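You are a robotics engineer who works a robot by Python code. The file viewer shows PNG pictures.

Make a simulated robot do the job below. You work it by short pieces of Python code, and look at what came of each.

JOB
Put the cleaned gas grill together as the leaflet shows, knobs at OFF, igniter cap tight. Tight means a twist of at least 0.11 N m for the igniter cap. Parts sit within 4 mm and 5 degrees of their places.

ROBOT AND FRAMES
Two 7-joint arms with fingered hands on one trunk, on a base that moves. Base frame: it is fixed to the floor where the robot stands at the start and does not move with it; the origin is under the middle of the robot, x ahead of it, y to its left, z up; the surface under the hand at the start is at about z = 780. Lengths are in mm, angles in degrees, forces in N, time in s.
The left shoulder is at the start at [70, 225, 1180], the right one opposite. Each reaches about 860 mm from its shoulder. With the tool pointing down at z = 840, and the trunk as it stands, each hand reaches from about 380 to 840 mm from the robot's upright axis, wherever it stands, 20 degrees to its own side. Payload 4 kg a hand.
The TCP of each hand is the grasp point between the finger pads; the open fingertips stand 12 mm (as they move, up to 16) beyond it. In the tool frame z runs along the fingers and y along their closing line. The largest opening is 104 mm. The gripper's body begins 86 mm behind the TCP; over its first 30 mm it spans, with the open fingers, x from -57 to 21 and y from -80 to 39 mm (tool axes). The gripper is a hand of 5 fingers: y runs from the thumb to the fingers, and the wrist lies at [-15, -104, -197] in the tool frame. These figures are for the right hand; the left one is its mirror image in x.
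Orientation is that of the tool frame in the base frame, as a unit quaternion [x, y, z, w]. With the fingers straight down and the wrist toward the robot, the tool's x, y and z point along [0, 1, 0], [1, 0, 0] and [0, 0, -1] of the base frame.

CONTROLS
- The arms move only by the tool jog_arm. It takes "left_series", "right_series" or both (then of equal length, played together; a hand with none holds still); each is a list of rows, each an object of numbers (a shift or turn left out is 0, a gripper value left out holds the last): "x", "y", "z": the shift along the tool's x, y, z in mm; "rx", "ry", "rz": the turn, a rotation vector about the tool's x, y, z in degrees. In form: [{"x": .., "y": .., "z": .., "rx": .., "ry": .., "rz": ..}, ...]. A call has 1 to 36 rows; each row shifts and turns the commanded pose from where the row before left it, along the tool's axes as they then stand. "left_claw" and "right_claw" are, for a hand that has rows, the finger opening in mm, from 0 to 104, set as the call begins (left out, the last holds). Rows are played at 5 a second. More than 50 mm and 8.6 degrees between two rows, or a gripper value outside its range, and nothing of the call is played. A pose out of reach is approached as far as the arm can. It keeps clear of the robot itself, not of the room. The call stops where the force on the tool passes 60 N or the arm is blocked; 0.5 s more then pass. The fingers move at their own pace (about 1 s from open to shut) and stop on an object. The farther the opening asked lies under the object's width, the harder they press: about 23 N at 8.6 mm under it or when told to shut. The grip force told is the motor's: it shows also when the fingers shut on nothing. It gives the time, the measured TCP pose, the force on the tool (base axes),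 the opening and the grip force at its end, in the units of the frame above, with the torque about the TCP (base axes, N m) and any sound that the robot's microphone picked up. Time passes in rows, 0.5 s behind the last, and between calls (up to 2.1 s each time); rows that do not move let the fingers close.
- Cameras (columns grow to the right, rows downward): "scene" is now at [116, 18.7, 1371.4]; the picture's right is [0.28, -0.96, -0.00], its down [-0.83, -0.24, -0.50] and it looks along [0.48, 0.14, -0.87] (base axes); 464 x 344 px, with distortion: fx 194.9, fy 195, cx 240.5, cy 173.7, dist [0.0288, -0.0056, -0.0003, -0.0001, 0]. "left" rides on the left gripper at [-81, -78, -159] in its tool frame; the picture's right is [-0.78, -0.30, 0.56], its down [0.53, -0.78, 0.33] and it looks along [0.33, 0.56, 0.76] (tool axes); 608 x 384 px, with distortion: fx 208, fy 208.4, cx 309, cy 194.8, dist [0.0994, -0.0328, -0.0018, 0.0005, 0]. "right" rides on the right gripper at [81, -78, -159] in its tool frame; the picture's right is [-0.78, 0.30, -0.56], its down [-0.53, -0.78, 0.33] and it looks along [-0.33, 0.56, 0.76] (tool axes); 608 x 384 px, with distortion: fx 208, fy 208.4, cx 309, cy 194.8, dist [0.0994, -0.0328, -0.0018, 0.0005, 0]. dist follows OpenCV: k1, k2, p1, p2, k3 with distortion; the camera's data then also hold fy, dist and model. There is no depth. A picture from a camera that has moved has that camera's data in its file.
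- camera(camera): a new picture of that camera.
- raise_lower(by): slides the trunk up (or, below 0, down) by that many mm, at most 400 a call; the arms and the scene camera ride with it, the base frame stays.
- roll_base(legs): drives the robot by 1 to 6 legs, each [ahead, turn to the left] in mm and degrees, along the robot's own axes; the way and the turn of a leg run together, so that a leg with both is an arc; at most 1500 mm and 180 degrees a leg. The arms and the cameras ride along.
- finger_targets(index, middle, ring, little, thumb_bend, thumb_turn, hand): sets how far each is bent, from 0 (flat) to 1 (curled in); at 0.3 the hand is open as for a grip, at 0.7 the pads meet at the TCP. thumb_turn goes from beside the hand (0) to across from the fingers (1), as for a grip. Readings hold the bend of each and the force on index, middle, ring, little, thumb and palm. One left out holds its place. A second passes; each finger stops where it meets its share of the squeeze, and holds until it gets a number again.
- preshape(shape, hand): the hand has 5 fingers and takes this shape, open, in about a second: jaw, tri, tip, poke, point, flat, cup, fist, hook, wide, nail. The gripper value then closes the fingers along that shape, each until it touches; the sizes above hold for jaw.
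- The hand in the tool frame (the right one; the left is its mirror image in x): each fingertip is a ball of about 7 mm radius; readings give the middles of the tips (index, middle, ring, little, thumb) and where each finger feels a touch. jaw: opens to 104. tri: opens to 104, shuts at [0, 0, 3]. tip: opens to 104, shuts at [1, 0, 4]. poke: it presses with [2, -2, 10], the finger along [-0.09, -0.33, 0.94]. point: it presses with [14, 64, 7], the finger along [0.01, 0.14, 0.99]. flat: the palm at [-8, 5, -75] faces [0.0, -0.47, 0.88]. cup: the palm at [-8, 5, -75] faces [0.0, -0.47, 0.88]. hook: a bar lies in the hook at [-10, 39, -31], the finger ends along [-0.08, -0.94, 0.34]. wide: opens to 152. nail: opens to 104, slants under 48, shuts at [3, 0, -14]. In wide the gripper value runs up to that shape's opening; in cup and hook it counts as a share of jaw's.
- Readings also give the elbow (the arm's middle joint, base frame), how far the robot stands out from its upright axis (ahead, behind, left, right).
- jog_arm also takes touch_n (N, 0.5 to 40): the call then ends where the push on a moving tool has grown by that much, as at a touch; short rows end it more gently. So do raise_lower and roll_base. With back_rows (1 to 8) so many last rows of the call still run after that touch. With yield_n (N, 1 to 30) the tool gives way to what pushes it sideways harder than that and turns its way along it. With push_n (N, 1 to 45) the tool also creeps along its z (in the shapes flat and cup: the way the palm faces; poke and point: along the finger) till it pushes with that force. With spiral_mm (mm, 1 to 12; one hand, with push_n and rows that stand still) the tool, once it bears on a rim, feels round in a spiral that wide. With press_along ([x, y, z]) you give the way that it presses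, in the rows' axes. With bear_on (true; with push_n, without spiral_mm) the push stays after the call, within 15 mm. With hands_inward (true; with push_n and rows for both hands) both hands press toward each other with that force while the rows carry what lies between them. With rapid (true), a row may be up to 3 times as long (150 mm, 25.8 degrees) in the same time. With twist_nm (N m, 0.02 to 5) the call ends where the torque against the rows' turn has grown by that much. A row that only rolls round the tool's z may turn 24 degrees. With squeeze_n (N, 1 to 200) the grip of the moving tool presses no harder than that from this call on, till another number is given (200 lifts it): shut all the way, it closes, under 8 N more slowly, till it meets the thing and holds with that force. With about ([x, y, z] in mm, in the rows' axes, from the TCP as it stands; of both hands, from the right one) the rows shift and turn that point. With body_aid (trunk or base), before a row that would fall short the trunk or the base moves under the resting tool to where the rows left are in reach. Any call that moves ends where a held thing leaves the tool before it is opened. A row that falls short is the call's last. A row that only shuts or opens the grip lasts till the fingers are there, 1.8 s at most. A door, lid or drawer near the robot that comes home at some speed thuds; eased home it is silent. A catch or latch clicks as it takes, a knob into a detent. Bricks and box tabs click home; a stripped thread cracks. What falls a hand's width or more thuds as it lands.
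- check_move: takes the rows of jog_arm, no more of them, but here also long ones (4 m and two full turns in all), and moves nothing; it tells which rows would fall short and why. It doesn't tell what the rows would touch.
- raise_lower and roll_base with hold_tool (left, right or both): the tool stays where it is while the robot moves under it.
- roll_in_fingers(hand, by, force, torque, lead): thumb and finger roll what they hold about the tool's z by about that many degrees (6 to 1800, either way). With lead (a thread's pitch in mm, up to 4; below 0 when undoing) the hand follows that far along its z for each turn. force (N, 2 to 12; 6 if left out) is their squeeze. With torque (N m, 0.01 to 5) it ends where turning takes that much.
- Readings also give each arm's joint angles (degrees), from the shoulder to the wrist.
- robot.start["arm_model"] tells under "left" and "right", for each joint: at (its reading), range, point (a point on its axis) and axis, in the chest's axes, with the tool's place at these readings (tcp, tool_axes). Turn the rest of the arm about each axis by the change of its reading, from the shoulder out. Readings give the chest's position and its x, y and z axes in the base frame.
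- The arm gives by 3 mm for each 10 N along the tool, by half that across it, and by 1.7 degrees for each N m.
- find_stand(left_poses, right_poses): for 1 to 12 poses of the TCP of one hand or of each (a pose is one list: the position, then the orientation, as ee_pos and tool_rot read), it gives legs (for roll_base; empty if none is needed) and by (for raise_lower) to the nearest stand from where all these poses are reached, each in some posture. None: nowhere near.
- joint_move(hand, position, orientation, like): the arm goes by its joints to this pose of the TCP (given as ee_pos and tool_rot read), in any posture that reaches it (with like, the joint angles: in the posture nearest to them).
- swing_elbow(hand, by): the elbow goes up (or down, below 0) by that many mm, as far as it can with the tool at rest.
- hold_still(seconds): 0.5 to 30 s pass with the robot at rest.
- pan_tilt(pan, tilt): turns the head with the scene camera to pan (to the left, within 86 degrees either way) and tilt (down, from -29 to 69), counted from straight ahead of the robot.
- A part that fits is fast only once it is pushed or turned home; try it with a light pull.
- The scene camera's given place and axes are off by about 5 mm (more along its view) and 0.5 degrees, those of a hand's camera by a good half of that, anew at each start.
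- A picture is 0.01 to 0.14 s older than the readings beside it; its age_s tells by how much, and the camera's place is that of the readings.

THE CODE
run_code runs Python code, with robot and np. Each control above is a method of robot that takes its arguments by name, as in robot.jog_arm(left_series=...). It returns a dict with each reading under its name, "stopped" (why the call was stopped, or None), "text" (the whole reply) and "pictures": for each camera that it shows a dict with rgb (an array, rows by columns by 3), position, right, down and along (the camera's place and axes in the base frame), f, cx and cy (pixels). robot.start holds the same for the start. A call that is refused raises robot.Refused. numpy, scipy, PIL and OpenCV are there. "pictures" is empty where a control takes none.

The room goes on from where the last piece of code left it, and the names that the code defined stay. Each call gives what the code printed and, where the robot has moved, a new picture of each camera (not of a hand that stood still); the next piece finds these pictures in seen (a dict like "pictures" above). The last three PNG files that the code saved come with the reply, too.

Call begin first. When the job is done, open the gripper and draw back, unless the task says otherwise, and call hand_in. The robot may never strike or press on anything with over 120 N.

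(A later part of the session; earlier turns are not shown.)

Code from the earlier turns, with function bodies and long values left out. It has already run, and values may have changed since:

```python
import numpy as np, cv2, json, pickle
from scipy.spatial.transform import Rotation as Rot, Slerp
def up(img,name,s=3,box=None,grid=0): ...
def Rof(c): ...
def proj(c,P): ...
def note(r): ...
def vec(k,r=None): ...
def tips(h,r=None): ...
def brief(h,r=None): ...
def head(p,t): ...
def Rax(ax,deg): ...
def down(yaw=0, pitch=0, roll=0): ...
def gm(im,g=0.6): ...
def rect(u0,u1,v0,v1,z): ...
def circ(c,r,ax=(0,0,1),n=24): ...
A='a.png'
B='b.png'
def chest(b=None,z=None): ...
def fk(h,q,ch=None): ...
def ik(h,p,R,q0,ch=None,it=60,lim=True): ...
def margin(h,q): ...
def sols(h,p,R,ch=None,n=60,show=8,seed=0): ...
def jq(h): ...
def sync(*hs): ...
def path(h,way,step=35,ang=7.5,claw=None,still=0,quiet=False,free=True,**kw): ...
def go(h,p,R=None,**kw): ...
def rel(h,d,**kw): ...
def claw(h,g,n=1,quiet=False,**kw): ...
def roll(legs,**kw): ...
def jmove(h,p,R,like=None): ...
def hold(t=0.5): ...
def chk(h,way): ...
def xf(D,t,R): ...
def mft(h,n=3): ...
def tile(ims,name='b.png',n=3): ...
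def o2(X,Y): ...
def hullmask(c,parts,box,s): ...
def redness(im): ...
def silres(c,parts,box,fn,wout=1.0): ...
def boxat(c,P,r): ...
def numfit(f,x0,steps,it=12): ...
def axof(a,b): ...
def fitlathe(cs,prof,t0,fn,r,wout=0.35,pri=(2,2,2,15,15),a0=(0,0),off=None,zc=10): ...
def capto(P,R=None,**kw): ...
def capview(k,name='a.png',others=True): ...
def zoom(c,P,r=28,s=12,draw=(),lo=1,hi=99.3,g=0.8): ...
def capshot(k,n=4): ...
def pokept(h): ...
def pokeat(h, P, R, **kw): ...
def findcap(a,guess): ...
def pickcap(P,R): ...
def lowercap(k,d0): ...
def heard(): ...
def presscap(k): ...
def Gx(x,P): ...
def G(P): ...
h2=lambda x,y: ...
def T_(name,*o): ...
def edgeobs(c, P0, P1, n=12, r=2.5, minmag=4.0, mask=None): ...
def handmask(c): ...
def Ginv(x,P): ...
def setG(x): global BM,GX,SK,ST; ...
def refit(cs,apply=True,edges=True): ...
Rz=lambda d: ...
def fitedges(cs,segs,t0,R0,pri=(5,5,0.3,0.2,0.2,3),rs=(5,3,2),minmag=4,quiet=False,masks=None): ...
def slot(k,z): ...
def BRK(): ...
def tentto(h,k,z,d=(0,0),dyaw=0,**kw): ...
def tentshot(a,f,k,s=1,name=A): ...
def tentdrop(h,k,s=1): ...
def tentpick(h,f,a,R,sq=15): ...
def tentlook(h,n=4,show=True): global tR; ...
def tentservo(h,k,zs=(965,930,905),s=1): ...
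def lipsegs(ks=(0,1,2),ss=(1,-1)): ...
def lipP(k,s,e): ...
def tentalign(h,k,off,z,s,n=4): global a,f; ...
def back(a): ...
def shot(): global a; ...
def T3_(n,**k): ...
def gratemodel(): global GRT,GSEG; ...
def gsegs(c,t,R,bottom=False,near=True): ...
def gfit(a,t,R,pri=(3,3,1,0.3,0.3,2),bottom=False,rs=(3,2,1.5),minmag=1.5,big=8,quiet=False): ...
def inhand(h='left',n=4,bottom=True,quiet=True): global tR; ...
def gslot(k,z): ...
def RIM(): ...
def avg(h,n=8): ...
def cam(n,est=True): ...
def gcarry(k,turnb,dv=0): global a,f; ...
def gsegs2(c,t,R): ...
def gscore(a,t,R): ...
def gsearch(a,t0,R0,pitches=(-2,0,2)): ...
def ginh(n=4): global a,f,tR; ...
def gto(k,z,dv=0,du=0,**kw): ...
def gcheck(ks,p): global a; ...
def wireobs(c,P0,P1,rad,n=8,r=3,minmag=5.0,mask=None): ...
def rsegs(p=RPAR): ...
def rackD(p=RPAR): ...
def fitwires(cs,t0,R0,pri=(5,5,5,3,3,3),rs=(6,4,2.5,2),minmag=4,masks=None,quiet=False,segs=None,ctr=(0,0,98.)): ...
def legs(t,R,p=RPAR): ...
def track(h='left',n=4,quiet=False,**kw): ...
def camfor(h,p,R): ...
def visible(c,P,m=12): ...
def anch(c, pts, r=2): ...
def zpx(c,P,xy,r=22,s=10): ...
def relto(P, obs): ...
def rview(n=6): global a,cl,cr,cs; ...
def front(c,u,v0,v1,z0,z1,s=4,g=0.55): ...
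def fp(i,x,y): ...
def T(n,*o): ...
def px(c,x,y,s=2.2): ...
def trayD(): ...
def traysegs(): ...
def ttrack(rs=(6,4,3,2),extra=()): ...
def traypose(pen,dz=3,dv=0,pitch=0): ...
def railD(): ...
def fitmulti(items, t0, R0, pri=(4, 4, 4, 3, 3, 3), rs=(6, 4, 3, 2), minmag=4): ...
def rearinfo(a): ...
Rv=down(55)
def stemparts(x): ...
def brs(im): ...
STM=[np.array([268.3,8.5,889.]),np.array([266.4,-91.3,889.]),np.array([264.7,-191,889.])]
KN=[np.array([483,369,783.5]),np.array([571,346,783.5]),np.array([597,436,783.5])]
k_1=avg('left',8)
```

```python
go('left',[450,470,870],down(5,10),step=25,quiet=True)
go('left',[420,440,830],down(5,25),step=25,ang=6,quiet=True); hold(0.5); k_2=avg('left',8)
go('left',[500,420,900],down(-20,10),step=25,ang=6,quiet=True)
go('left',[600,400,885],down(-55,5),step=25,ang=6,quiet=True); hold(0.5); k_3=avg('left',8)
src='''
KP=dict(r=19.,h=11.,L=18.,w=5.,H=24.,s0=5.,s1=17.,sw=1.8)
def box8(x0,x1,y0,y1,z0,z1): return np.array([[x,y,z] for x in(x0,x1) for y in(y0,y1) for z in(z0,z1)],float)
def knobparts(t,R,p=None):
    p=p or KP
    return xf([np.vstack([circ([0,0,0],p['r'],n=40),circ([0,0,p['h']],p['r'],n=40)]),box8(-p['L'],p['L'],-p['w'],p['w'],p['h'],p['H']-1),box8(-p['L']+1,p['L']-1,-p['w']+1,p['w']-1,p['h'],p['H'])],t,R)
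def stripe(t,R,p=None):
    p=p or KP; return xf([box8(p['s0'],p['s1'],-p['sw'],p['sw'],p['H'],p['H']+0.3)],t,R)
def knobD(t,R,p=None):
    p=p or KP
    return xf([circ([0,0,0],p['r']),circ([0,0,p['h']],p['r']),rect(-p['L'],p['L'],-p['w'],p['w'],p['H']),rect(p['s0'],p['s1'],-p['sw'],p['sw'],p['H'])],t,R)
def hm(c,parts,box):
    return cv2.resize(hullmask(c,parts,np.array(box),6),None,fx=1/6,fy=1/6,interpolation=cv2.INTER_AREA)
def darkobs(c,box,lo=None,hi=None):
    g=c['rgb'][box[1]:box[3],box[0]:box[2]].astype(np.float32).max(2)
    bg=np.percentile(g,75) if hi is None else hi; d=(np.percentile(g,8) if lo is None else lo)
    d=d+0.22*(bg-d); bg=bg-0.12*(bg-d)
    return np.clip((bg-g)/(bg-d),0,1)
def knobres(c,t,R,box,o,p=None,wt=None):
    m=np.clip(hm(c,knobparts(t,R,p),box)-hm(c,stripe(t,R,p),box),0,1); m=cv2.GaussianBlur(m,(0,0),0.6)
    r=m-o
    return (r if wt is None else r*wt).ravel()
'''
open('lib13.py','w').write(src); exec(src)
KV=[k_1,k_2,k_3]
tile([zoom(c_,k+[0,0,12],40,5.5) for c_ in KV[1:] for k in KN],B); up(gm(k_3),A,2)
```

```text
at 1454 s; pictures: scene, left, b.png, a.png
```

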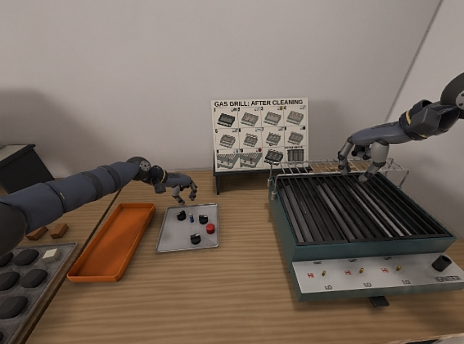

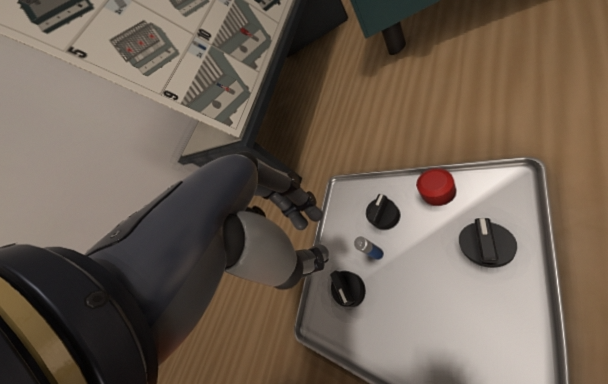

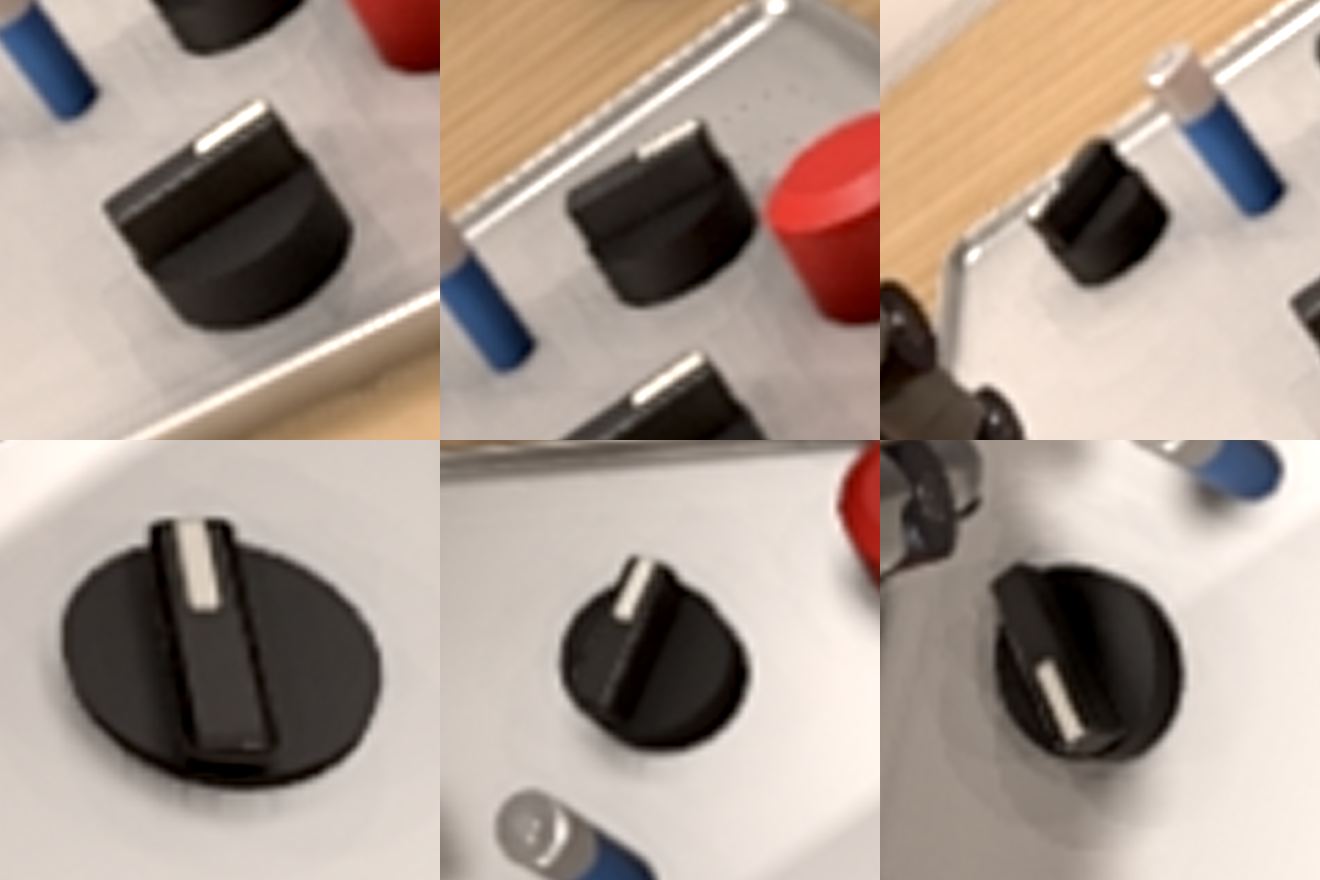

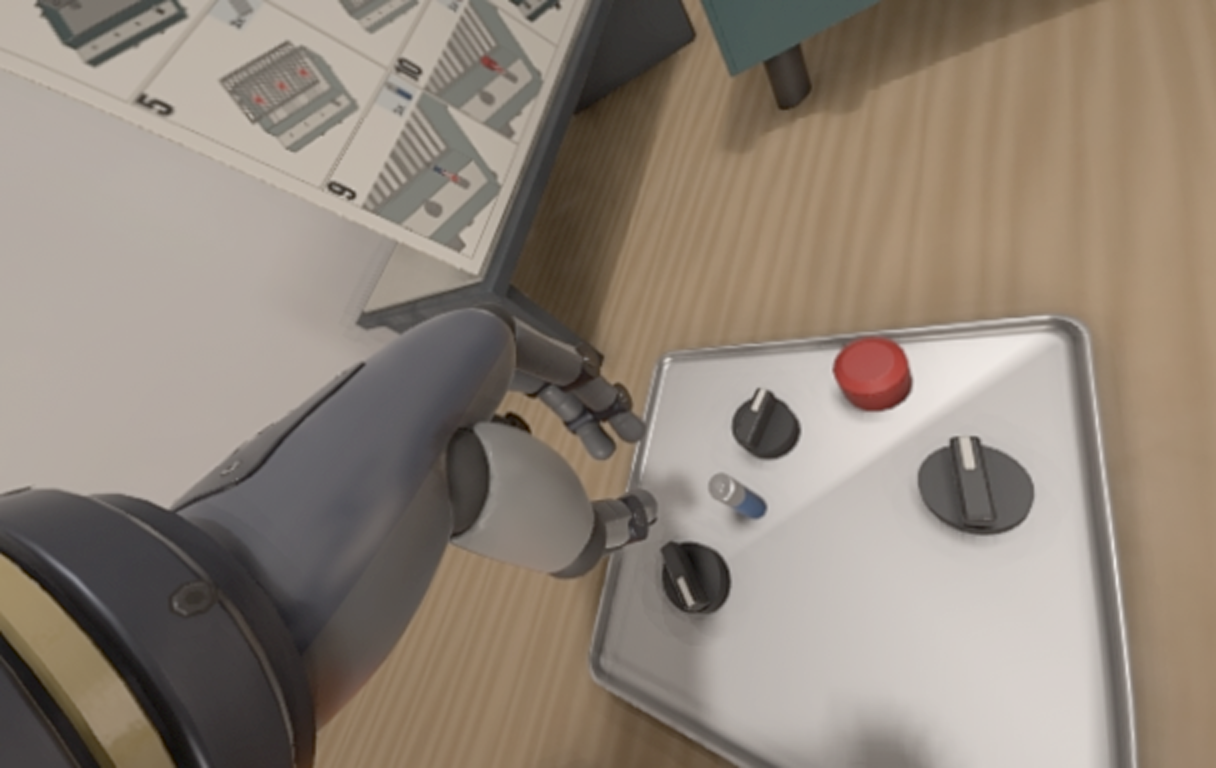

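```python
def Rz(a): return Rot.from_euler('z',a,degrees=True).as_matrix()
def shiftc(c,d):
    c=dict(c); c['cx']=c['cx']+d[0]; c['cy']=c['cy']+d[1]; return c
def kbox(c,t,R,m=5):
    q=proj(c,np.vstack(knobparts(t,R))); H,W=c['rgb'].shape[:2]
    return (max(int(q[:,0].min())-m,0),max(int(q[:,1].min())-m,0),min(int(q[:,0].max())+m+1,W),min(int(q[:,1].max())+m+1,H))
def nearw(c,t,R,box,k=7):
    m=(hm(c,knobparts(t,R),box)>0.3).astype(np.uint8); w=cv2.dilate(m,np.ones((k,k),np.uint8)).astype(np.float32)
    return w*(redness(c['rgb'][box[1]:box[3],box[0]:box[2]])<0.3)
KX=[np.array([483,369,-90.]),np.array([571,346,-100.]),np.array([597,436,125.])]
for it in range(2):
  for i in range(3):
    x0=KX[i]; t0=np.r_[x0[:2],783.5]; bx=[kbox(c_,t0,Rz(x0[2])) for c_ in KV]; ob=[darkobs(c_,b) for c_,b in zip(KV,bx)]; wt=[nearw(c_,t0,Rz(x0[2]),b,9) for c_,b in zip(KV,bx)]
    f=lambda x: np.concatenate([knobres(c_,np.r_[x[:2],783.5],Rz(x[2]),b,o,None,w_) for c_,b,o,w_ in zip(KV,bx,ob,wt)])
    KX[i],e=numfit(f,x0,[.5,.5,2]); print(KX[i].round(1),round(e,1))
names=list(KP); x0=KX[0]; t0=np.r_[x0[:2],783.5]; bx=[kbox(c_,t0,Rz(x0[2])) for c_ in KV]; ob=[darkobs(c_,b) for c_,b in zip(KV,bx)]; wt=[nearw(c_,t0,Rz(x0[2]),b,9) for c_,b in zip(KV,bx)]
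def f(x):
    p=dict(zip(names,x[4:12])); sh=x[12:].reshape(3,2)
    return np.r_[np.concatenate([knobres(shiftc(c_,d),x[[0,1,3]],Rz(x[2]),b,o,p,w_) for c_,b,o,w_,d in zip(KV,bx,ob,wt,sh)]),x[12:]*0.5]
x,e=numfit(f,np.r_[x0,783.5,list(KP.values()),np.zeros(6)],[.4,.4,1.5,.4]+[.3]*8+[.3]*6,it=15); print(x.round(2),e)
KP.update(dict(zip(names,x[4:12].round(2)))); print(KP)
tile([zoom(shiftc(c_,d),t0+[0,0,12],40,5.5,knobD(x[[0,1,3]],Rz(x[2]))) for c_,d in zip(KV,x[12:].reshape(3,2))]+[zoom(k_3,np.r_[k[:2],795],40,5.5,knobD(np.r_[k[:2],783.5],Rz(k[2]))) for k in KX],B)
```

```text
[484.5 368.1 -82.6] 242.2
[ 575.5  345.2 -116.5] 236.4
[603.9 437.9 131.7] 132.8
[484.5 368.1 -82.6] 237.4
[ 575.7  345.1 -106.7] 207.5
[604.2 437.9 132.4] 134.8
[483.67 368.07 -83.79 783.59  18.01  14.83  16.52   4.45  29.27   2.8   15.97   1.67  -0.42   0.56   0.99   1.32  -0.99   0.69] 73.2091303447142
{'r': np.float64(18.01), 'h': np.float64(14.83), 'L': np.float64(16.52), 'w': np.float64(4.45), 'H': np.float64(29.27), 's0': np.float64(2.8), 's1': np.float64(15.97), 'sw': np.float64(1.67)}
at 1454 s; pictures: b.png
```

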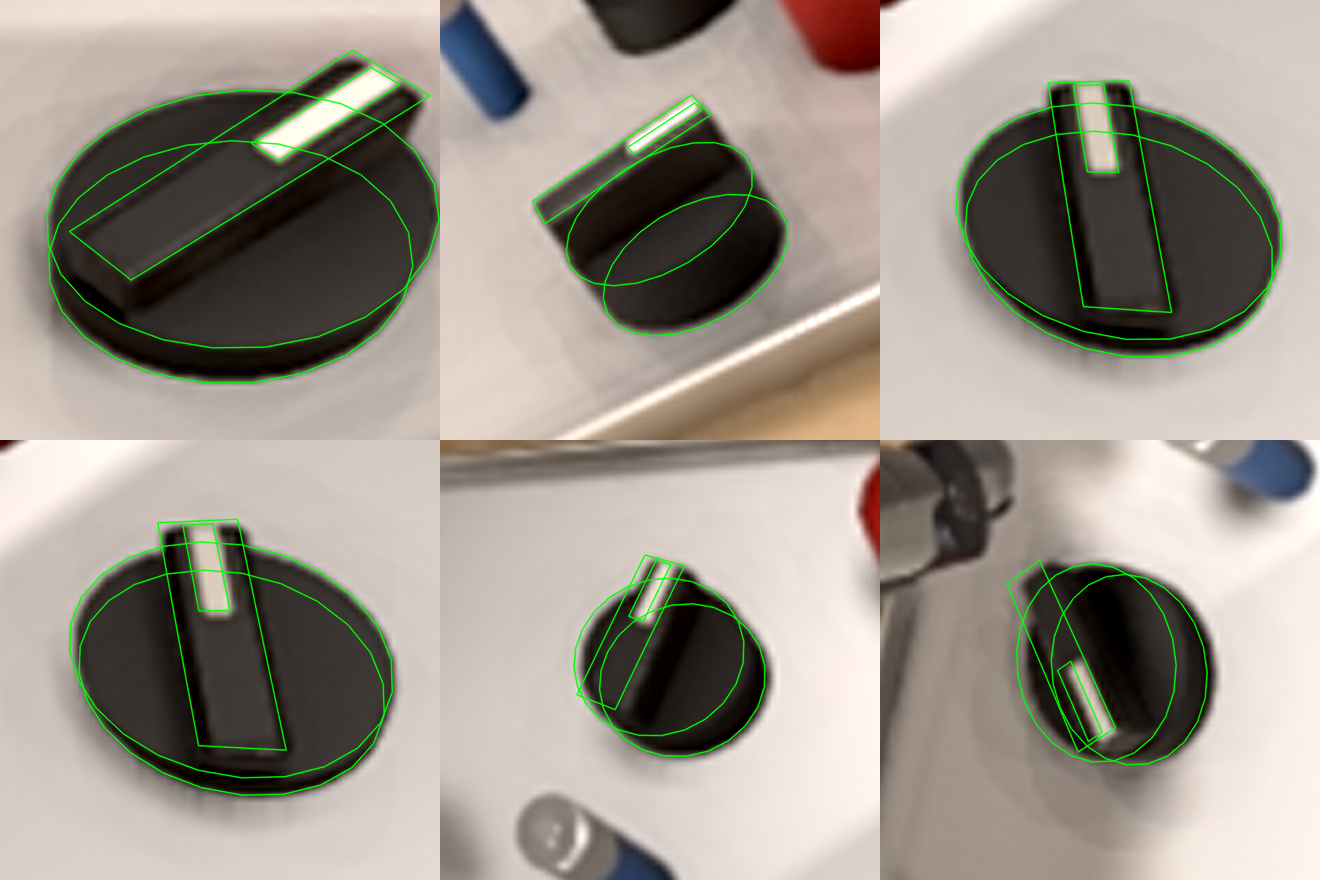

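```python
KP.update(r=18.,h=14.8,L=16.5,w=4.5,H=29.3,s0=2.8,s1=16.,sw=1.65)
def fitknob(cs_,x0,z=783.5,it=2):
    for k in range(it):
        t0=np.r_[x0[:2],z]; bx=[kbox(c_,t0,Rz(x0[2])) for c_ in cs_]; ob=[darkobs(c_,b) for c_,b in zip(cs_,bx)]; wt=[nearw(c_,t0,Rz(x0[2]),b,9) for c_,b in zip(cs_,bx)]
        f=lambda x: np.concatenate([knobres(c_,np.r_[x[:2],z],Rz(x[2]),b,o,None,w_) for c_,b,o,w_ in zip(cs_,bx,ob,wt)])
        x0,e=numfit(f,x0,[.5,.5,2])
    print('knob',x0.round(1),round(e,1)); return x0
for i in range(3): KX[i]=fitknob(KV,KX[i])
tile([zoom(c_,np.r_[k[:2],795],40,5.5,knobD(np.r_[k[:2],783.5],Rz(k[2]))) for c_ in (k_1,k_3) for k in KX],B)
for b in ([-60,420,0],[-30,400,10],[0,350,10],[-20,300,15]):
    print(b); sols('right',[484,368,811],down(6),chest(b),n=25,show=1); sols('right',[573,345,811],down(-13),chest(b),n=25,show=1); sols('right',[268,8,919],down(89),chest(b),n=25,show=1)
```

```text
knob [483.7 368.4 -83.5] 197.7
knob [ 573.7  345.6 -105.4] 77.7
knob [602.  437.3 133.7] 107.4
[-60, 420, 0]
  q [ 53.  28. -73. 103.  25. -78.  65.] m 37.0 elb [254.  60. 994.] wr [ 382.  342. 1008.]
  q [ 73.  21. -94.  81.  38. -72.  86.] m 43.0 elb [ 311.   95. 1077.] wr [ 468.  354. 1008.]
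  q [ 124.  102. -128.  110.  119.  -82.  -83.] m 19.0 elb [ -27. -131. 1131.] wr [ 281.  -97. 1116.]
[-30, 400, 10]
  q [ 44.  37. -67. 115.  20. -85.  72.] m 29.0 elb [304.  43. 981.] wr [ 382.  342. 1008.]
  q [ 69.  35. -90.  97.  33. -80.  94.] m 35.0 elb [ 366.   67. 1068.] wr [ 468.  354. 1008.]
  q [ 10. 130. -62. 120. -10.  49.  49.] m 17.0 elb [  99.  -75. 1367.] wr [ 281.  -97. 1116.]
[0, 350, 10]
  q [ 39.  27. -64. 115.  12. -94.  70.] m 21.0 elb [326.  44. 942.] wr [ 382.  342. 1008.]
  q [ 63.  28. -85.  98.  29. -89.  95.] m 26.0 elb [ 397.   53. 1038.] wr [ 468.  354. 1008.]
  q [ 11. 133. -64. 132. -11.  40.  50.] m 12.0 elb [ 119. -115. 1381.] wr [ 281.  -97. 1116.]
[-20, 300, 15]
  q [  86.   24. -116.  110. -142.   75.  -68.] m 22.0 elb [ 433.   66. 1141.] wr [ 382.  342. 1008.]
  q [ 69.  26. -90.  93.  33. -87. 100.] m 28.0 elb [ 413.   53. 1060.] wr [ 468.  354. 1008.]
  q [ 14. 134. -65. 138. -11.  34.  55.] m 6.0 elb [ 129. -154. 1381.] wr [ 281.  -97. 1116.]
at 1454 s; pictures: b.png
```

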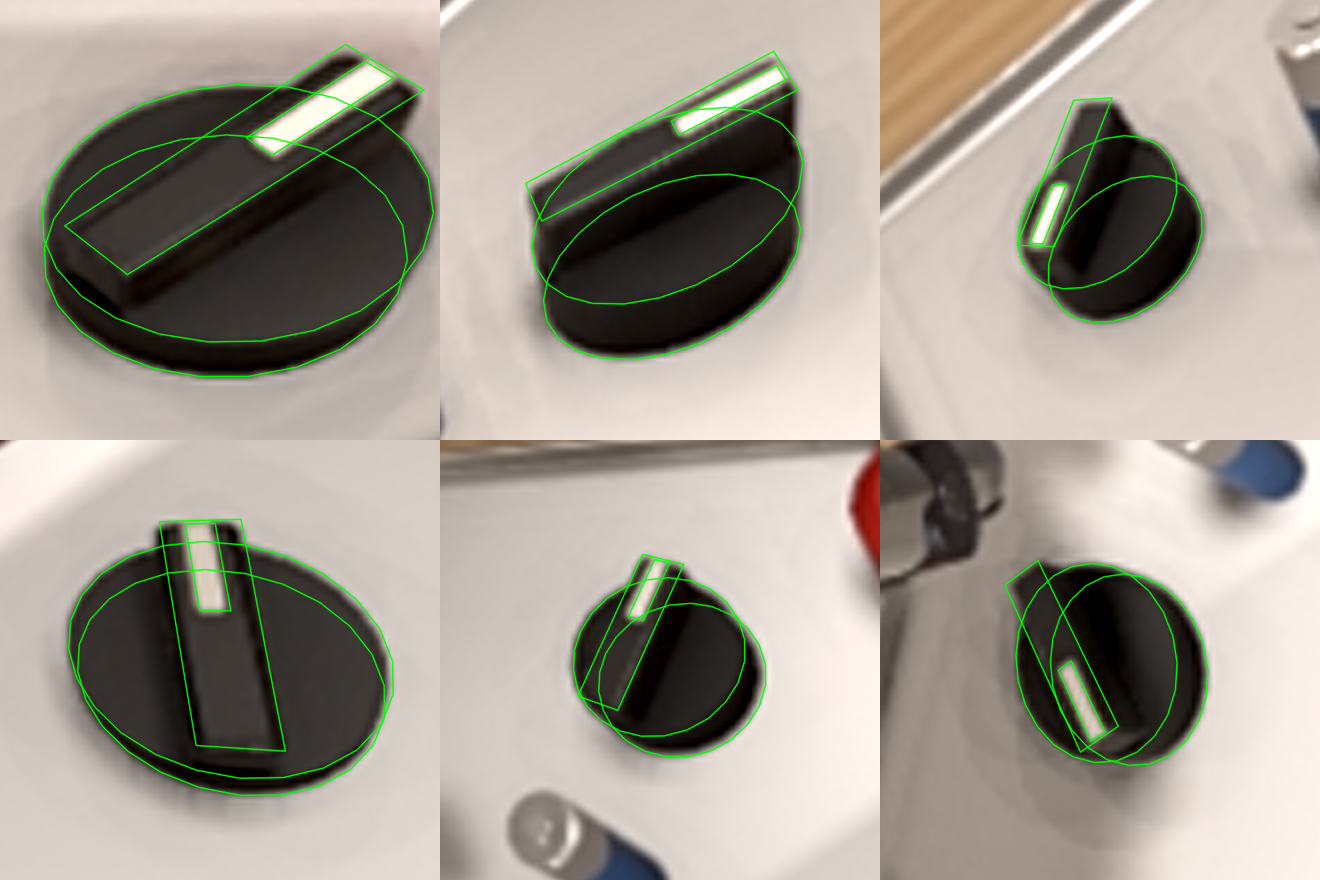

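```python
for b in ([-121,265,-6],[-60,330,-25],[0,380,-40]):
    print('pick',b); sols('left',[484,368,811],down(-173.5),chest(b),n=40,show=2); sols('left',[573.7,345.6,811],down(164.6),chest(b),n=40,show=2); sols('left',[602,437,811],down(43.7),chest(b),n=40,show=2)
for b in ([-200,-100,0],[-200,-150,20],[-250,-50,0],[-121,265,-30]):
    print('place',b); sols('left',[268,8,919],down(89),chest(b),n=40,show=2); sols('left',[266,-91,919],down(89),chest(b),n=40,show=2)
```

```text
pick [-121, 265, -6]
  none
  none
  q [ 63.  22. -67.  59.  25. -83.  86.] m 32.0 elb [ 264.  555. 1035.] wr [ 516.  376. 1008.]
  q [  86.   21. -116.   59.   61.  -67.  103.] m 31.0 elb [ 294.  550. 1138.] wr [ 516.  376. 1008.]
pick [-60, 330, -25]
  q [  81.   43. -105.   74.  122.  -87. -125.] m 28.0 elb [ 414.  592. 1127.] wr [ 589.  365. 1008.]
  q [  94.   39. -129.   74.  -42.   78.   48.] m 18.0 elb [ 423.  566. 1177.] wr [ 589.  365. 1008.]
  q [  83.   18. -125.   31.  -49.  102.   17.] m 13.0 elb [ 421.  449. 1123.] wr [ 670.  304. 1008.]
  q [  79.   20. -105.   31.  -67.  106.   20.] m 9.0 elb [ 419.  459. 1104.] wr [ 670.  303. 1008.]
  q [  89.   49. -118.   94.   53.  -80.  126.] m 29.0 elb [ 406.  625. 1157.] wr [ 516.  376. 1008.]
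  q [  93.   48. -124.   94. -124.   78.  -52.] m 23.0 elb [ 409.  617. 1173.] wr [ 516.  376. 1008.]
pick [0, 380, -40]
  q [  67.   66.  -90.   99.  114.  -80. -108.] m 35.0 elb [ 495.  642. 1113.] wr [ 589.  365. 1008.]
  q [ 66.  66. -88.  99. -66.  81.  72.] m 34.0 elb [ 493.  643. 1109.] wr [ 589.  365. 1008.]
  q [  82.   50. -107.   73.  118.  -93. -137.] m 22.0 elb [ 524.  547. 1133.] wr [ 670.  303. 1008.]
  q [  93.   46. -127.   73.  -50.   85.   38.] m 20.0 elb [ 528.  527. 1171.] wr [ 670.  303. 1008.]
  q [  88.   68. -119.  114.   50.  -90.  140.] m 25.0 elb [ 497.  648. 1157.] wr [ 516.  376. 1008.]
  q [  84.   69. -114.  114. -132.   91.  -41.] m 24.0 elb [ 495.  652. 1148.] wr [ 516.  376. 1008.]
place [-200, -100, 0]
  q [ 117.    4. -132.  100.  -73.   86.  -12.] m 15.0 elb [ 171.  134. 1308.] wr [ 251.  -96. 1116.]
  q [  92.   17. -102.  100.  -96.  115.   -9.] m 0.0 elb [ 191.  202. 1178.] wr [ 251.  -96. 1116.]
  q [ 112.   -9. -126.   85.  -68.   92.  -11.] m 14.0 elb [ 175.   58. 1281.] wr [ 249. -195. 1116.]
  q [  92.   -0. -102.   85.  -91.  115.   -7.] m 0.0 elb [ 200.  105. 1178.] wr [ 249. -195. 1116.]
place [-200, -150, 20]
  q [ 114.  -11. -128.   85.  -76.   86.  -27.] m 12.0 elb [  97.  111. 1289.] wr [ 251.  -96. 1116.]
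  q [  89.   -1.  -98.   85. -107.  115.  -28.] m 0.0 elb [ 107.  175. 1161.] wr [ 251.  -96. 1116.]
  q [  89.  -17. -100.   72.   78. -115.  156.] m 0.0 elb [ 119.   83. 1164.] wr [ 249. -195. 1116.]
place [-250, -50, 0]
  q [ 111.   -3. -129.   81.  -72.   91.  -20.] m 18.0 elb [ 131.  141. 1277.] wr [ 251.  -96. 1116.]
  q [ 121.  -15. -147.   81.  -53.   77.  -28.] m 0.0 elb [  99.   81. 1321.] wr [ 251.  -96. 1116.]
  q [ 105.  -18. -126.   62.  -69.   98.  -22.] m 5.0 elb [ 121.   59. 1241.] wr [ 249. -195. 1116.]
place [-121, 265, -30]
  q [ 106.  -15. -126.   65.  -52.  100.    5.] m 8.0 elb [ 267.  185. 1247.] wr [ 251.  -96. 1116.]
  q [  91.   -8. -103.   65.  104. -115. -167.] m 0.0 elb [ 299.  205. 1174.] wr [ 251.  -96. 1116.]
  none
at 1454 s; pictures: none, as the robot has not moved
```

```python
for b in ([-20,360,-35],[-30,300,-35],[-20,340,-45]):
    print(b); ch=chest(b)
    for p,y in (([484,368,811],-173.5),([573.7,345.6,811],164.6),([602,437,811],43.7),([268,8,919],-91),([266,-91,919],-91),([265,-191,919],-91),([263,-302,960],-70)):
        sols('left',p,down(y),ch,n=25,show=1)
```

```text
[-20, 360, -35]
  q [  73.   60.  -95.   92.  116.  -83. -113.] m 32.0 elb [ 467.  630. 1115.] wr [ 589.  365. 1008.]
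  q [  84.   41. -112.   63.  121.  -94. -144.] m 21.0 elb [ 495.  524. 1138.] wr [ 670.  303. 1008.]
  q [  87.   63. -116.  108. -130.   88.  -45.] m 27.0 elb [ 465.  646. 1153.] wr [ 516.  376. 1008.]
  q [  81.   13.  -90.  107. -124.   62. -136.] m 36.0 elb [ 462.  367. 1118.] wr [ 285.  112. 1116.]
  q [  87.   -2.  -96.   83. -114.   52. -143.] m 21.0 elb [ 418.  291. 1152.] wr [ 283.   13. 1116.]
  q [  86.  -22.  -97.   46.  -98.   48. -164.] m 1.0 elb [ 331.  218. 1150.] wr [ 282.  -87. 1116.]
  none
[-30, 300, -35]
  q [  69.   68.  -92.   93.  115.  -86. -119.] m 29.0 elb [ 437.  611. 1120.] wr [ 589.  365. 1008.]
  q [  83.   50. -110.   66.  117.  -96. -148.] m 19.0 elb [ 478.  511. 1137.] wr [ 670.  303. 1008.]
  q [  87.   73. -118.  110.   46.  -83.  129.] m 29.0 elb [ 427.  634. 1157.] wr [ 516.  376. 1008.]
  q [ 60.  20. -70. 119.  48. -79.  32.] m 25.0 elb [ 438.  364. 1018.] wr [ 285.  112. 1116.]
  q [  84.    8.  -93.   97. -120.   57. -139.] m 31.0 elb [ 441.  280. 1134.] wr [ 283.   13. 1116.]
  q [  87.   -8.  -96.   70. -108.   50. -151.] m 15.0 elb [ 383.  205. 1152.] wr [ 282.  -87. 1116.]
  none
[-20, 340, -45]
  q [  56.   78.  -80.  100.  115.  -81. -115.] m 34.0 elb [ 466.  624. 1126.] wr [ 589.  365. 1008.]
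  q [  74.   63.  -96.   76.  112.  -97. -140.] m 18.0 elb [ 503.  539. 1123.] wr [ 670.  303. 1008.]
  q [  86.   83. -118.  116.   45.  -86.  134.] m 28.0 elb [ 457.  642. 1158.] wr [ 516.  376. 1008.]
  q [  53.   22.  -62.  120. -137.   85. -147.] m 24.0 elb [446. 347. 992.] wr [ 285.  112. 1116.]
  q [  87.   14.  -96.   98. -121.   56. -132.] m 37.0 elb [ 462.  265. 1151.] wr [ 283.   13. 1116.]
  q [  89.   -2.  -99.   70. -108.   49. -145.] m 21.0 elb [ 401.  196. 1164.] wr [ 282.  -87. 1116.]
  none
at 1454 s; pictures: none, as the robot has not moved
```

```python
go('left',[560,420,980],down(-55,0),step=25,quiet=True)
go('left',[420,430,1080],down(-50,0),step=30,quiet=True)
roll([[0,27],[97,0],[0,-59]])
brief('left'); brief('right'); print(jq('left'))
cs=head(20,50)
Rk=down(KX[0][2]-90)
chk('left',[(np.array([470,330,1000.]),down(-110)),(np.array([484,368,900.]),Rk),(np.array([484,368,811.]),Rk),(np.array([484,368,900.]),Rk),(np.array([330,200,1000.]),down(-110)),(np.array([265,-191,990.]),down(-91)),(np.array([265,-191,919.]),down(-91))])
```

```text
base [-36.16 294.51 -37.4 ] None chest z 1180.3 [] elbows [ 453.  563. 1259.] [-149. -252. 1170.]
L t 1462.1 stop: None | p [ 513.1  153.3 1077.3] z [-0.  0. -1.] y [ 0.14 -0.99 -0.  ] F [-0.1  0.4 -0.1] T [-0.02  0.   -0.04] gap 19.5 grip 0.0 ff [0.0, 0.1, 0.0, 0.1, 0.0, 0.0] elb [ 453.  563. 1259.]
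R t 1462.1 stop: None | p [ 222.9 -240.4 1130.7] z [-0.  0. -1.] y [ 1.   -0.03 -0.  ] F [0.5 0.2 0.4] T [-0.01 -0.01  0.01] gap 23.0 grip 0.0 ff [0.0, 0.0, 0.0, 0.0, 0.0, 0.0] elb [-149. -252. 1170.]
[ 119.6   61.6 -109.8  108.4  105.   -55.     0.3]
every row is in reach
at 1463 s; pictures: scene, right, left
```

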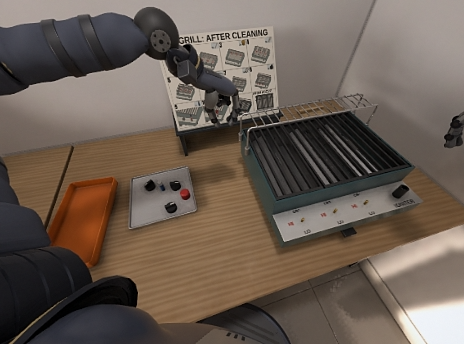

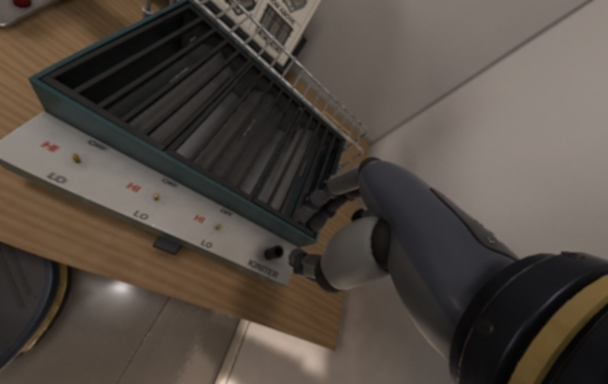

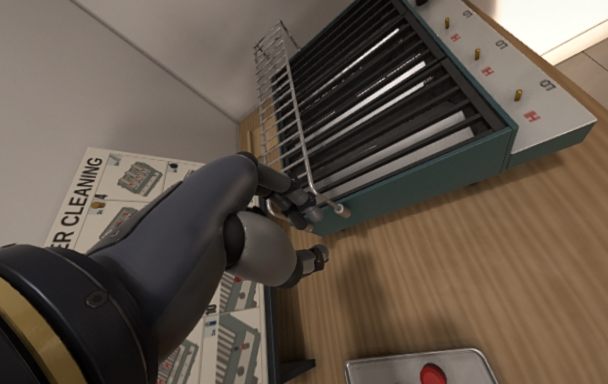

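```python
src='''
def handpts(h):
    P=[];r=[]
    def add(p,rr): P.append(p); r.append(rr)
    for x in(-9,9):
        for y,z in((18,3),(28,-14),(42,-36),(50,-60)): add((x,y,z),11)
    for y,z in((-18,3),(-25,-18),(-30,-45),(-30,-70)): add((0,y,z),14)
    for x in(-45,-25,8):
        for y,z in((48,-78),(15,-95),(-25,-115)): add((x,y,z),20)
    add((-27,31,-40),11); add((-42,28,-52),11)
    add((-15,-60,-150),45); add((-15,-104,-197),52); add((88,-90,-175),34); add((40,-95,-185),25)
    P=np.array(P,float)
    if h=='left': P[:,0]*=-1
    return P,np.array(r,float)
OBS=[((148,-600,745),(977,1500,780)),((221,-362,842),(310,80,889)),((303,-368,780),(626,80,953)),((515,-380,950),(612,88,1032)),((247,-318,889),(280,-286,950)),((-2000,-900,0),(2000,-630,2500)),((205,-165,810),(265,-118,828)),((712,-135,780),(900,292,1175))]
def boxd(P,lo,hi): return np.linalg.norm(np.maximum(np.maximum(np.array(lo)-P,P-np.array(hi)),0),axis=-1)
def body(h,p,R,q=None,ch=None):
    P,r=handpts(h); P=np.array(p)+P@R.T
    if q is not None:
        J=fk(h,q,ch)[2]; P=np.vstack([P,np.linspace(J[5],J[3],7),np.linspace(J[3],J[1],5)]); r=np.r_[r,np.linspace(42,60,7),[62]*5]
    return P,r
def clear(B,extra=(),other=None):
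    P,r=B; d=min((boxd(P,*o)-r).min() for o in list(OBS)+list(extra))
    if other is not None: d=min(d,(np.linalg.norm(P[:,None]-other[0][None],axis=2)-r[:,None]-other[1][None]).min()-15)
    return d
def findview(h,cpos,tg,other=None,extra=(),n=1500,show=5,q0=None,seed=0,minc=15,ch=None):
    rs=np.random.RandomState(seed); q0=jq(h) if q0 is None else q0; out=[]; c0=camfor(h,[0,0,0],np.eye(3)); hm_=cv2.dilate(handmask(c0),np.ones((21,21),np.uint8))
    for i in range(n):
        y,pt,rl=rs.uniform(-90,130),rs.uniform(-20,80),rs.uniform(-60,60); R=down(y,pt,rl)
        c=dict(c0); p=np.array(cpos,float)-R@c0['position']; c['position']=np.array(cpos,float); c['right'],c['down'],c['along']=(R@Rof(c0)).T
        q_=proj(c,np.array(tg))
        if not((q_[:,0]>25)&(q_[:,0]<583)&(q_[:,1]>20)&(q_[:,1]<364)).all() or hm_[q_[:,1].astype(int),q_[:,0].astype(int)].any(): continue
        if clear(body(h,p,R),extra,other)<minc: continue
        q,ok=ik(h,p,R,q0,ch)
        if not ok: continue
        cl=clear(body(h,p,R,q,ch),extra,other)
        if cl<minc: continue
        out.append((min(margin(h,q).min(),25)+min(cl,30)/2-np.abs(q-q0).max()/10,p,R,q,(round(y),round(pt),round(rl)),cl,q_[0]))
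    out.sort(key=lambda o:-o[0])
    for o in out[:show]: print('  ',o[1].round(),o[4],'q',o[3].round(),'m',margin(h,o[3]).min().round(),'clr',round(o[5]),'px',o[6].round(),'elb',fk(h,o[3],ch)[2][3].round())
    if not out: print('  none')
    return out
'''
open('lib14.py','w').write(src); exec(src)
qL=ik('left',np.array([266,-91,925.]),down(-91),np.array([84,8,-93,97,60,-57,41.]))[0]; print(qL)
for i in (2,0):
  s=STM[i]; oth=body('left',s+[0,0,40],down(-91))
  for cp in ([-120,-20,30],[-110,-80,32],[-60,-150,50]):
    print(i,cp); findview('right',s+cp,[s+[0,0,20],s+[0,0,55],s],oth,show=2,n=900)
```

```text
[ 83.67  12.68 -93.28 100.39  59.19 -57.05  42.21]
2 [-120, -20, 30]
  none
2 [-110, -80, 32]
  none
2 [-60, -150, 50]
  none
0 [-120, -20, 30]
  none
0 [-110, -80, 32]
  none
0 [-60, -150, 50]
  none
at 1463 s; pictures: none, as the robot has not moved
```

```python
def findview(h,cpos,tg,other=None,extra=(),n=1500,show=5,q0=None,seed=0,minc=15,ch=None,jit=0):
    rs=np.random.RandomState(seed); q0=jq(h) if q0 is None else q0; out=[]; c0=camfor(h,[0,0,0],np.eye(3)); hm_=cv2.dilate(handmask(c0),np.ones((21,21),np.uint8)); cnt=[0]*4
    for i in range(n):
        y,pt,rl=rs.uniform(-100,130),rs.uniform(-20,90),rs.uniform(-80,80); R=down(y,pt,rl); cp=np.array(cpos,float)+rs.uniform(-1,1,3)*jit
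        c=dict(c0); p=cp-R@c0['position']; c['position']=cp; c['right'],c['down'],c['along']=(R@Rof(c0)).T
        q_=proj(c,np.array(tg))
        if not((q_[:,0]>25)&(q_[:,0]<583)&(q_[:,1]>20)&(q_[:,1]<364)).all() or hm_[q_[:,1].astype(int),q_[:,0].astype(int)].any(): continue
        cnt[0]+=1
        if clear(body(h,p,R),extra,other)<minc: continue
        cnt[1]+=1
        q,ok=ik(h,p,R,q0,ch)
        if not ok: continue
        cnt[2]+=1
        cl=clear(body(h,p,R,q,ch),extra,other)
        if cl<minc: continue
        out.append((min(margin(h,q).min(),25)+min(cl,30)/2-np.abs(q-q0).max()/10,p,R,q,(round(y),round(pt),round(rl)),cl,q_[0]))
    out.sort(key=lambda o:-o[0]); print('  cnt',cnt,len(out))
    for o in out[:show]: print('  ',o[1].round(),o[4],'q',o[3].round(),'m',margin(h,o[3]).min().round(),'clr',round(o[5]),'px',o[6].round(),'elb',fk(h,o[3],ch)[2][3].round())
    return out
for i in (2,0):
  s=STM[i]; oth=body('left',s+[0,0,40],down(-91))
  for cp in ([-170,-20,35],[-150,-100,40],[-90,-180,70]):
    print(i,cp); findview('right',s+cp,[s+[0,0,20],s+[0,0,45],s],oth,show=2,n=2500,minc=10)
```

```text
2 [-170, -20, 35]
  cnt [340, 2, 2, 0] 2
   [ 225. -355.  945.] (9, 56, -37) q [ -3.  41.   2. 100. -36.  11.  59.] m 44.0 clr 19 px [83. 53.] elb [-243. -105.  932.]
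   [ 233. -318. 1009.] (47, 49, -76) q [  1.  59. -15. 104.  37.  26. -22.] m 40.0 clr 11 px [85. 84.] elb [-271. -163. 1008.]
2 [-150, -100, 40]
  cnt [331, 2, 1, 0] 1
   [ 296. -327.  991.] (65, 58, -61) q [  26.   38.   -8.   69.  145.  -62. -124.] m 19.0 clr 10 px [ 81. 116.] elb [-132. -166.  953.]
2 [-90, -180, 70]
  cnt [338, 1, 1, 0] 1
   [ 359. -319.  995.] (85, 37, -59) q [  62.   31.  -34.   29.  135.  -92. -137.] m 23.0 clr 11 px [127.  45.] elb [  -3. -213. 1059.]
0 [-170, -20, 35]
  cnt [340, 17, 17, 0] 17
   [ 259. -115.  962.] (-79, 73, 77) q [-16.  14.  -5. 112. -15.  31.  51.] m 32.0 clr 28 px [ 92. 296.] elb [-217.   54.  866.]
   [ 262. -112.  957.] (-42, 76, 38) q [-16.   7.   2. 115. -46.  31.  71.] m 29.0 clr 25 px [107. 248.] elb [-200.   82.  861.]
0 [-150, -100, 40]
  cnt [331, 2, 2, 0] 2
   [ 301. -107.  996.] (-33, 87, 56) q [  4.   8.   4.  96. 132. -60. -94.] m 31.0 clr 11 px [ 59. 299.] elb [-112.    7.  856.]
   [210.  80. 936.] (128, -13, -71) q [  34.   54.  -56.  127.  114.  -56. -154.] m 17.0 clr 15 px [201. 324.] elb [-171. -208. 1015.]
0 [-90, -180, 70]
  cnt [338, 1, 1, 0] 1
   [ 362. -120.  995.] (85, 37, -59) q [  34.   38.  -31.   91.  131.  -54. -119.] m 33.0 clr 11 px [127.  45.] elb [-107. -181.  969.]
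at 1463 s; pictures: none, as the robot has not moved
```

```python
s=STM[2]; oth=body('left',s+[0,0,40],down(-91))
o=findview('right',s+[-215,-15,35],[s+[0,0,20],s+[0,0,60],s,s+[0,-25,30],s+[0,25,30]],oth,show=6,n=4000,minc=20)
claw('left',27,n=1,squeeze_n=9,quiet=True)
path('left',[(np.array([490,290,1050.]),down(-110)),(np.array([484,368,900.]),Rk),(np.array([484,368,850.]),Rk)],step=25,ang=6)
hold(0.5); c=avg('left',6); x=fitknob([c],KX[0]); print(tips('left').round(1))
tile([zoom(c,np.r_[x[:2],800],50,6,knobD(np.r_[x[:2],783.5],Rz(x[2]))),zoom(c,np.r_[x[:2],800],50,6)],B,2)
```

```text
cnt [443, 51, 50, 0] 50
   [ 204. -316.  969.] (32, 59, -50) q [ 44.  79. -81. 101.  68.  48. -19.] m 43.0 clr 30 px [138. 142.] elb [-265. -217. 1125.]
   [ 192. -339.  930.] (3, 58, -24) q [ 53.  79. -94. 100.  82.  45. -19.] m 44.0 clr 29 px [129. 105.] elb [-260. -221. 1131.]
   [ 181. -349.  911.] (-21, 60, -2) q [  68.   77. -114.   99.   92.   52.  -14.] m 33.0 clr 32 px [ 87. 102.] elb [-246. -228. 1139.]
   [ 197. -330.  953.] (-4, 72, -11) q [ 40.  76. -80.  95.  73.  56.  -5.] m 49.0 clr 32 px [ 93. 176.] elb [-254. -218. 1105.]
   [ 199. -322.  969.] (14, 74, -29) q [ 39.  76. -77.  96.  69.  58.  -6.] m 48.0 clr 36 px [ 92. 188.] elb [-255. -217. 1104.]
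   [ 200. -326.  952.] (29, 36, -56) q [-10.  64.  -6. 109.  19.   7.  -2.] m 35.0 clr 20 px [209.  74.] elb [-300. -159. 1032.]
L t 1468.2 stop: None | p [485.  369.7 848.1] z [-0. -0. -1.] y [-0.99 -0.11  0.  ] F [-0.9  0.1 -0.2] T [0.04 0.   0.01] gap 25.9 grip 0.0 ff [0.0, 0.0, 0.0, 0.1, 0.0, 0.0] elb [ 442.  606. 1178.]
   >> left joints allow a turn about the tool's z of: [90.0, -100.0]
knob [485.2 370.2 -86.1] 87.0
[[462.8 376.1 844.3]
 [465.5 358.3 844.4]
 [494.6 346.1 903.2]
 [497.2 334.5 910.9]
 [506.8 372.4 845.6]]
at 1469 s; pictures: scene, left, b.png
```

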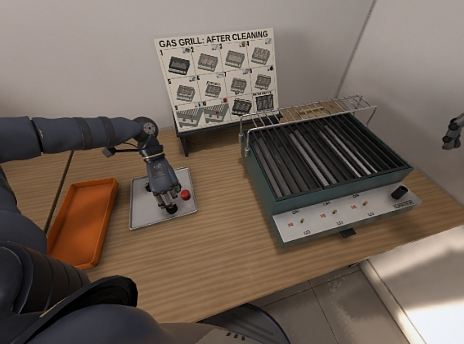

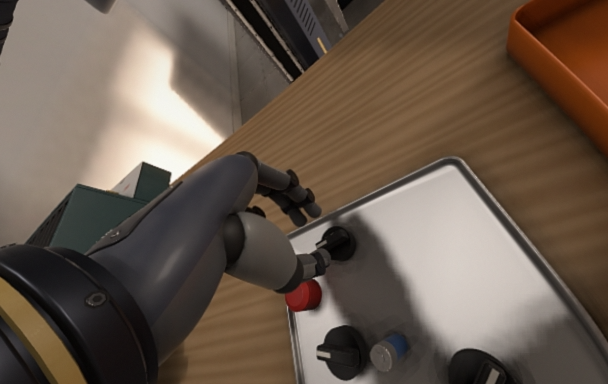

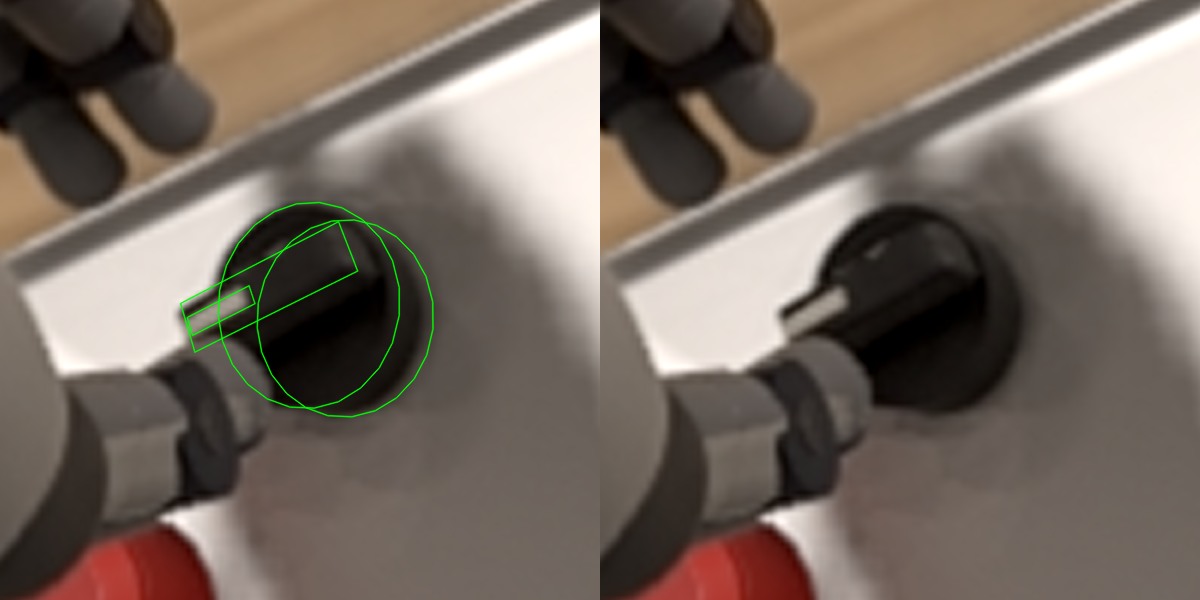

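```python
RCR=down(3,55,-24); RCO=np.array([186,-339,925.])-STM[2]
path('right',[(np.array([190,-320,1050.]),down(3,25,-10)),(STM[2]+RCO,RCR)],step=30,ang=6)
def grabknob(x,z0=783.5):
    Rk=down(x[2]-90)
    claw('left',19,n=1,squeeze_n=9,quiet=True)
    go('left',[x[0],x[1],z0+38],Rk,step=8,still=1,quiet=True)
    hold(0.5); c=avg('left',4); print('tool',c['tool'][0].round(1))
    e=np.r_[x[:2]-c['tool'][0][:2],0]
    r=rel('left',np.clip(e,-2,2)*0.8+[0,0,-16],step=1.5,touch_n=2,free=False)
    mft('left',1)
    return r
r=grabknob(np.array([484.3,369.0,-84.]))
c=avg('left',6); tile([zoom(c,np.r_[x[:2],800],45,7)],B,1); print(tips('left').round(1))
```

```text
R t 1472.2 stop: None | p [ 187.  -339.   923.2] z [ 0.77 -0.37 -0.52] y [0.57 0.03 0.82] F [ 0.4 -0.5 -0.5] T [-0.02  0.   -0.01] gap 23.0 grip 0.0 ff [0.0, 0.1, 0.0, 0.1, 0.0, 0.0] elb [-206.  -36.  889.]
   >> right joints allow a turn about the tool's z of: [20.0, -270.0]
tool [485.6 371.1 823.4]
L t 1477.5 stop: stopped in row 10 (left hand): the force on the tool changed by as much as was asked; the commanded pose now lies on the row's line, as far along as the tool got | p [482.4 368.5 810.9] z [-0. -0. -1.] y [-0.99 -0.1   0.  ] F [-0.4  0.4  1.5] T [-0.03  0.02 -0.01] gap 18.1 grip 0.1 ff [0.0, 1.8, 0.0, 0.0, 0.0, 0.0] elb [ 445.  592. 1163.]
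   >> left_touch: [-, [10.3, 13.9, 12.0], -, -, -] | left joints allow a turn about the tool's z of: [90.0, -90.0] | stopped in row 10 (left hand): the force on the tool changed by as much as was asked; the commanded pose now lies on the row's line, as far along as the tool got
  F [-0.19  0.02  2.04] T [-0.02  0.04  0.  ] p [482.4 368.5 810.9] cmd [482.4 368.5 810.9]
[[465.9 374.8 806.8]
 [467.4 357.3 806.8]
 [491.8 344.7 865.8]
 [494.  333.3 872.6]
 [499.6 370.5 807.9]]
at 1478 s; pictures: scene, right, left, b.png
```

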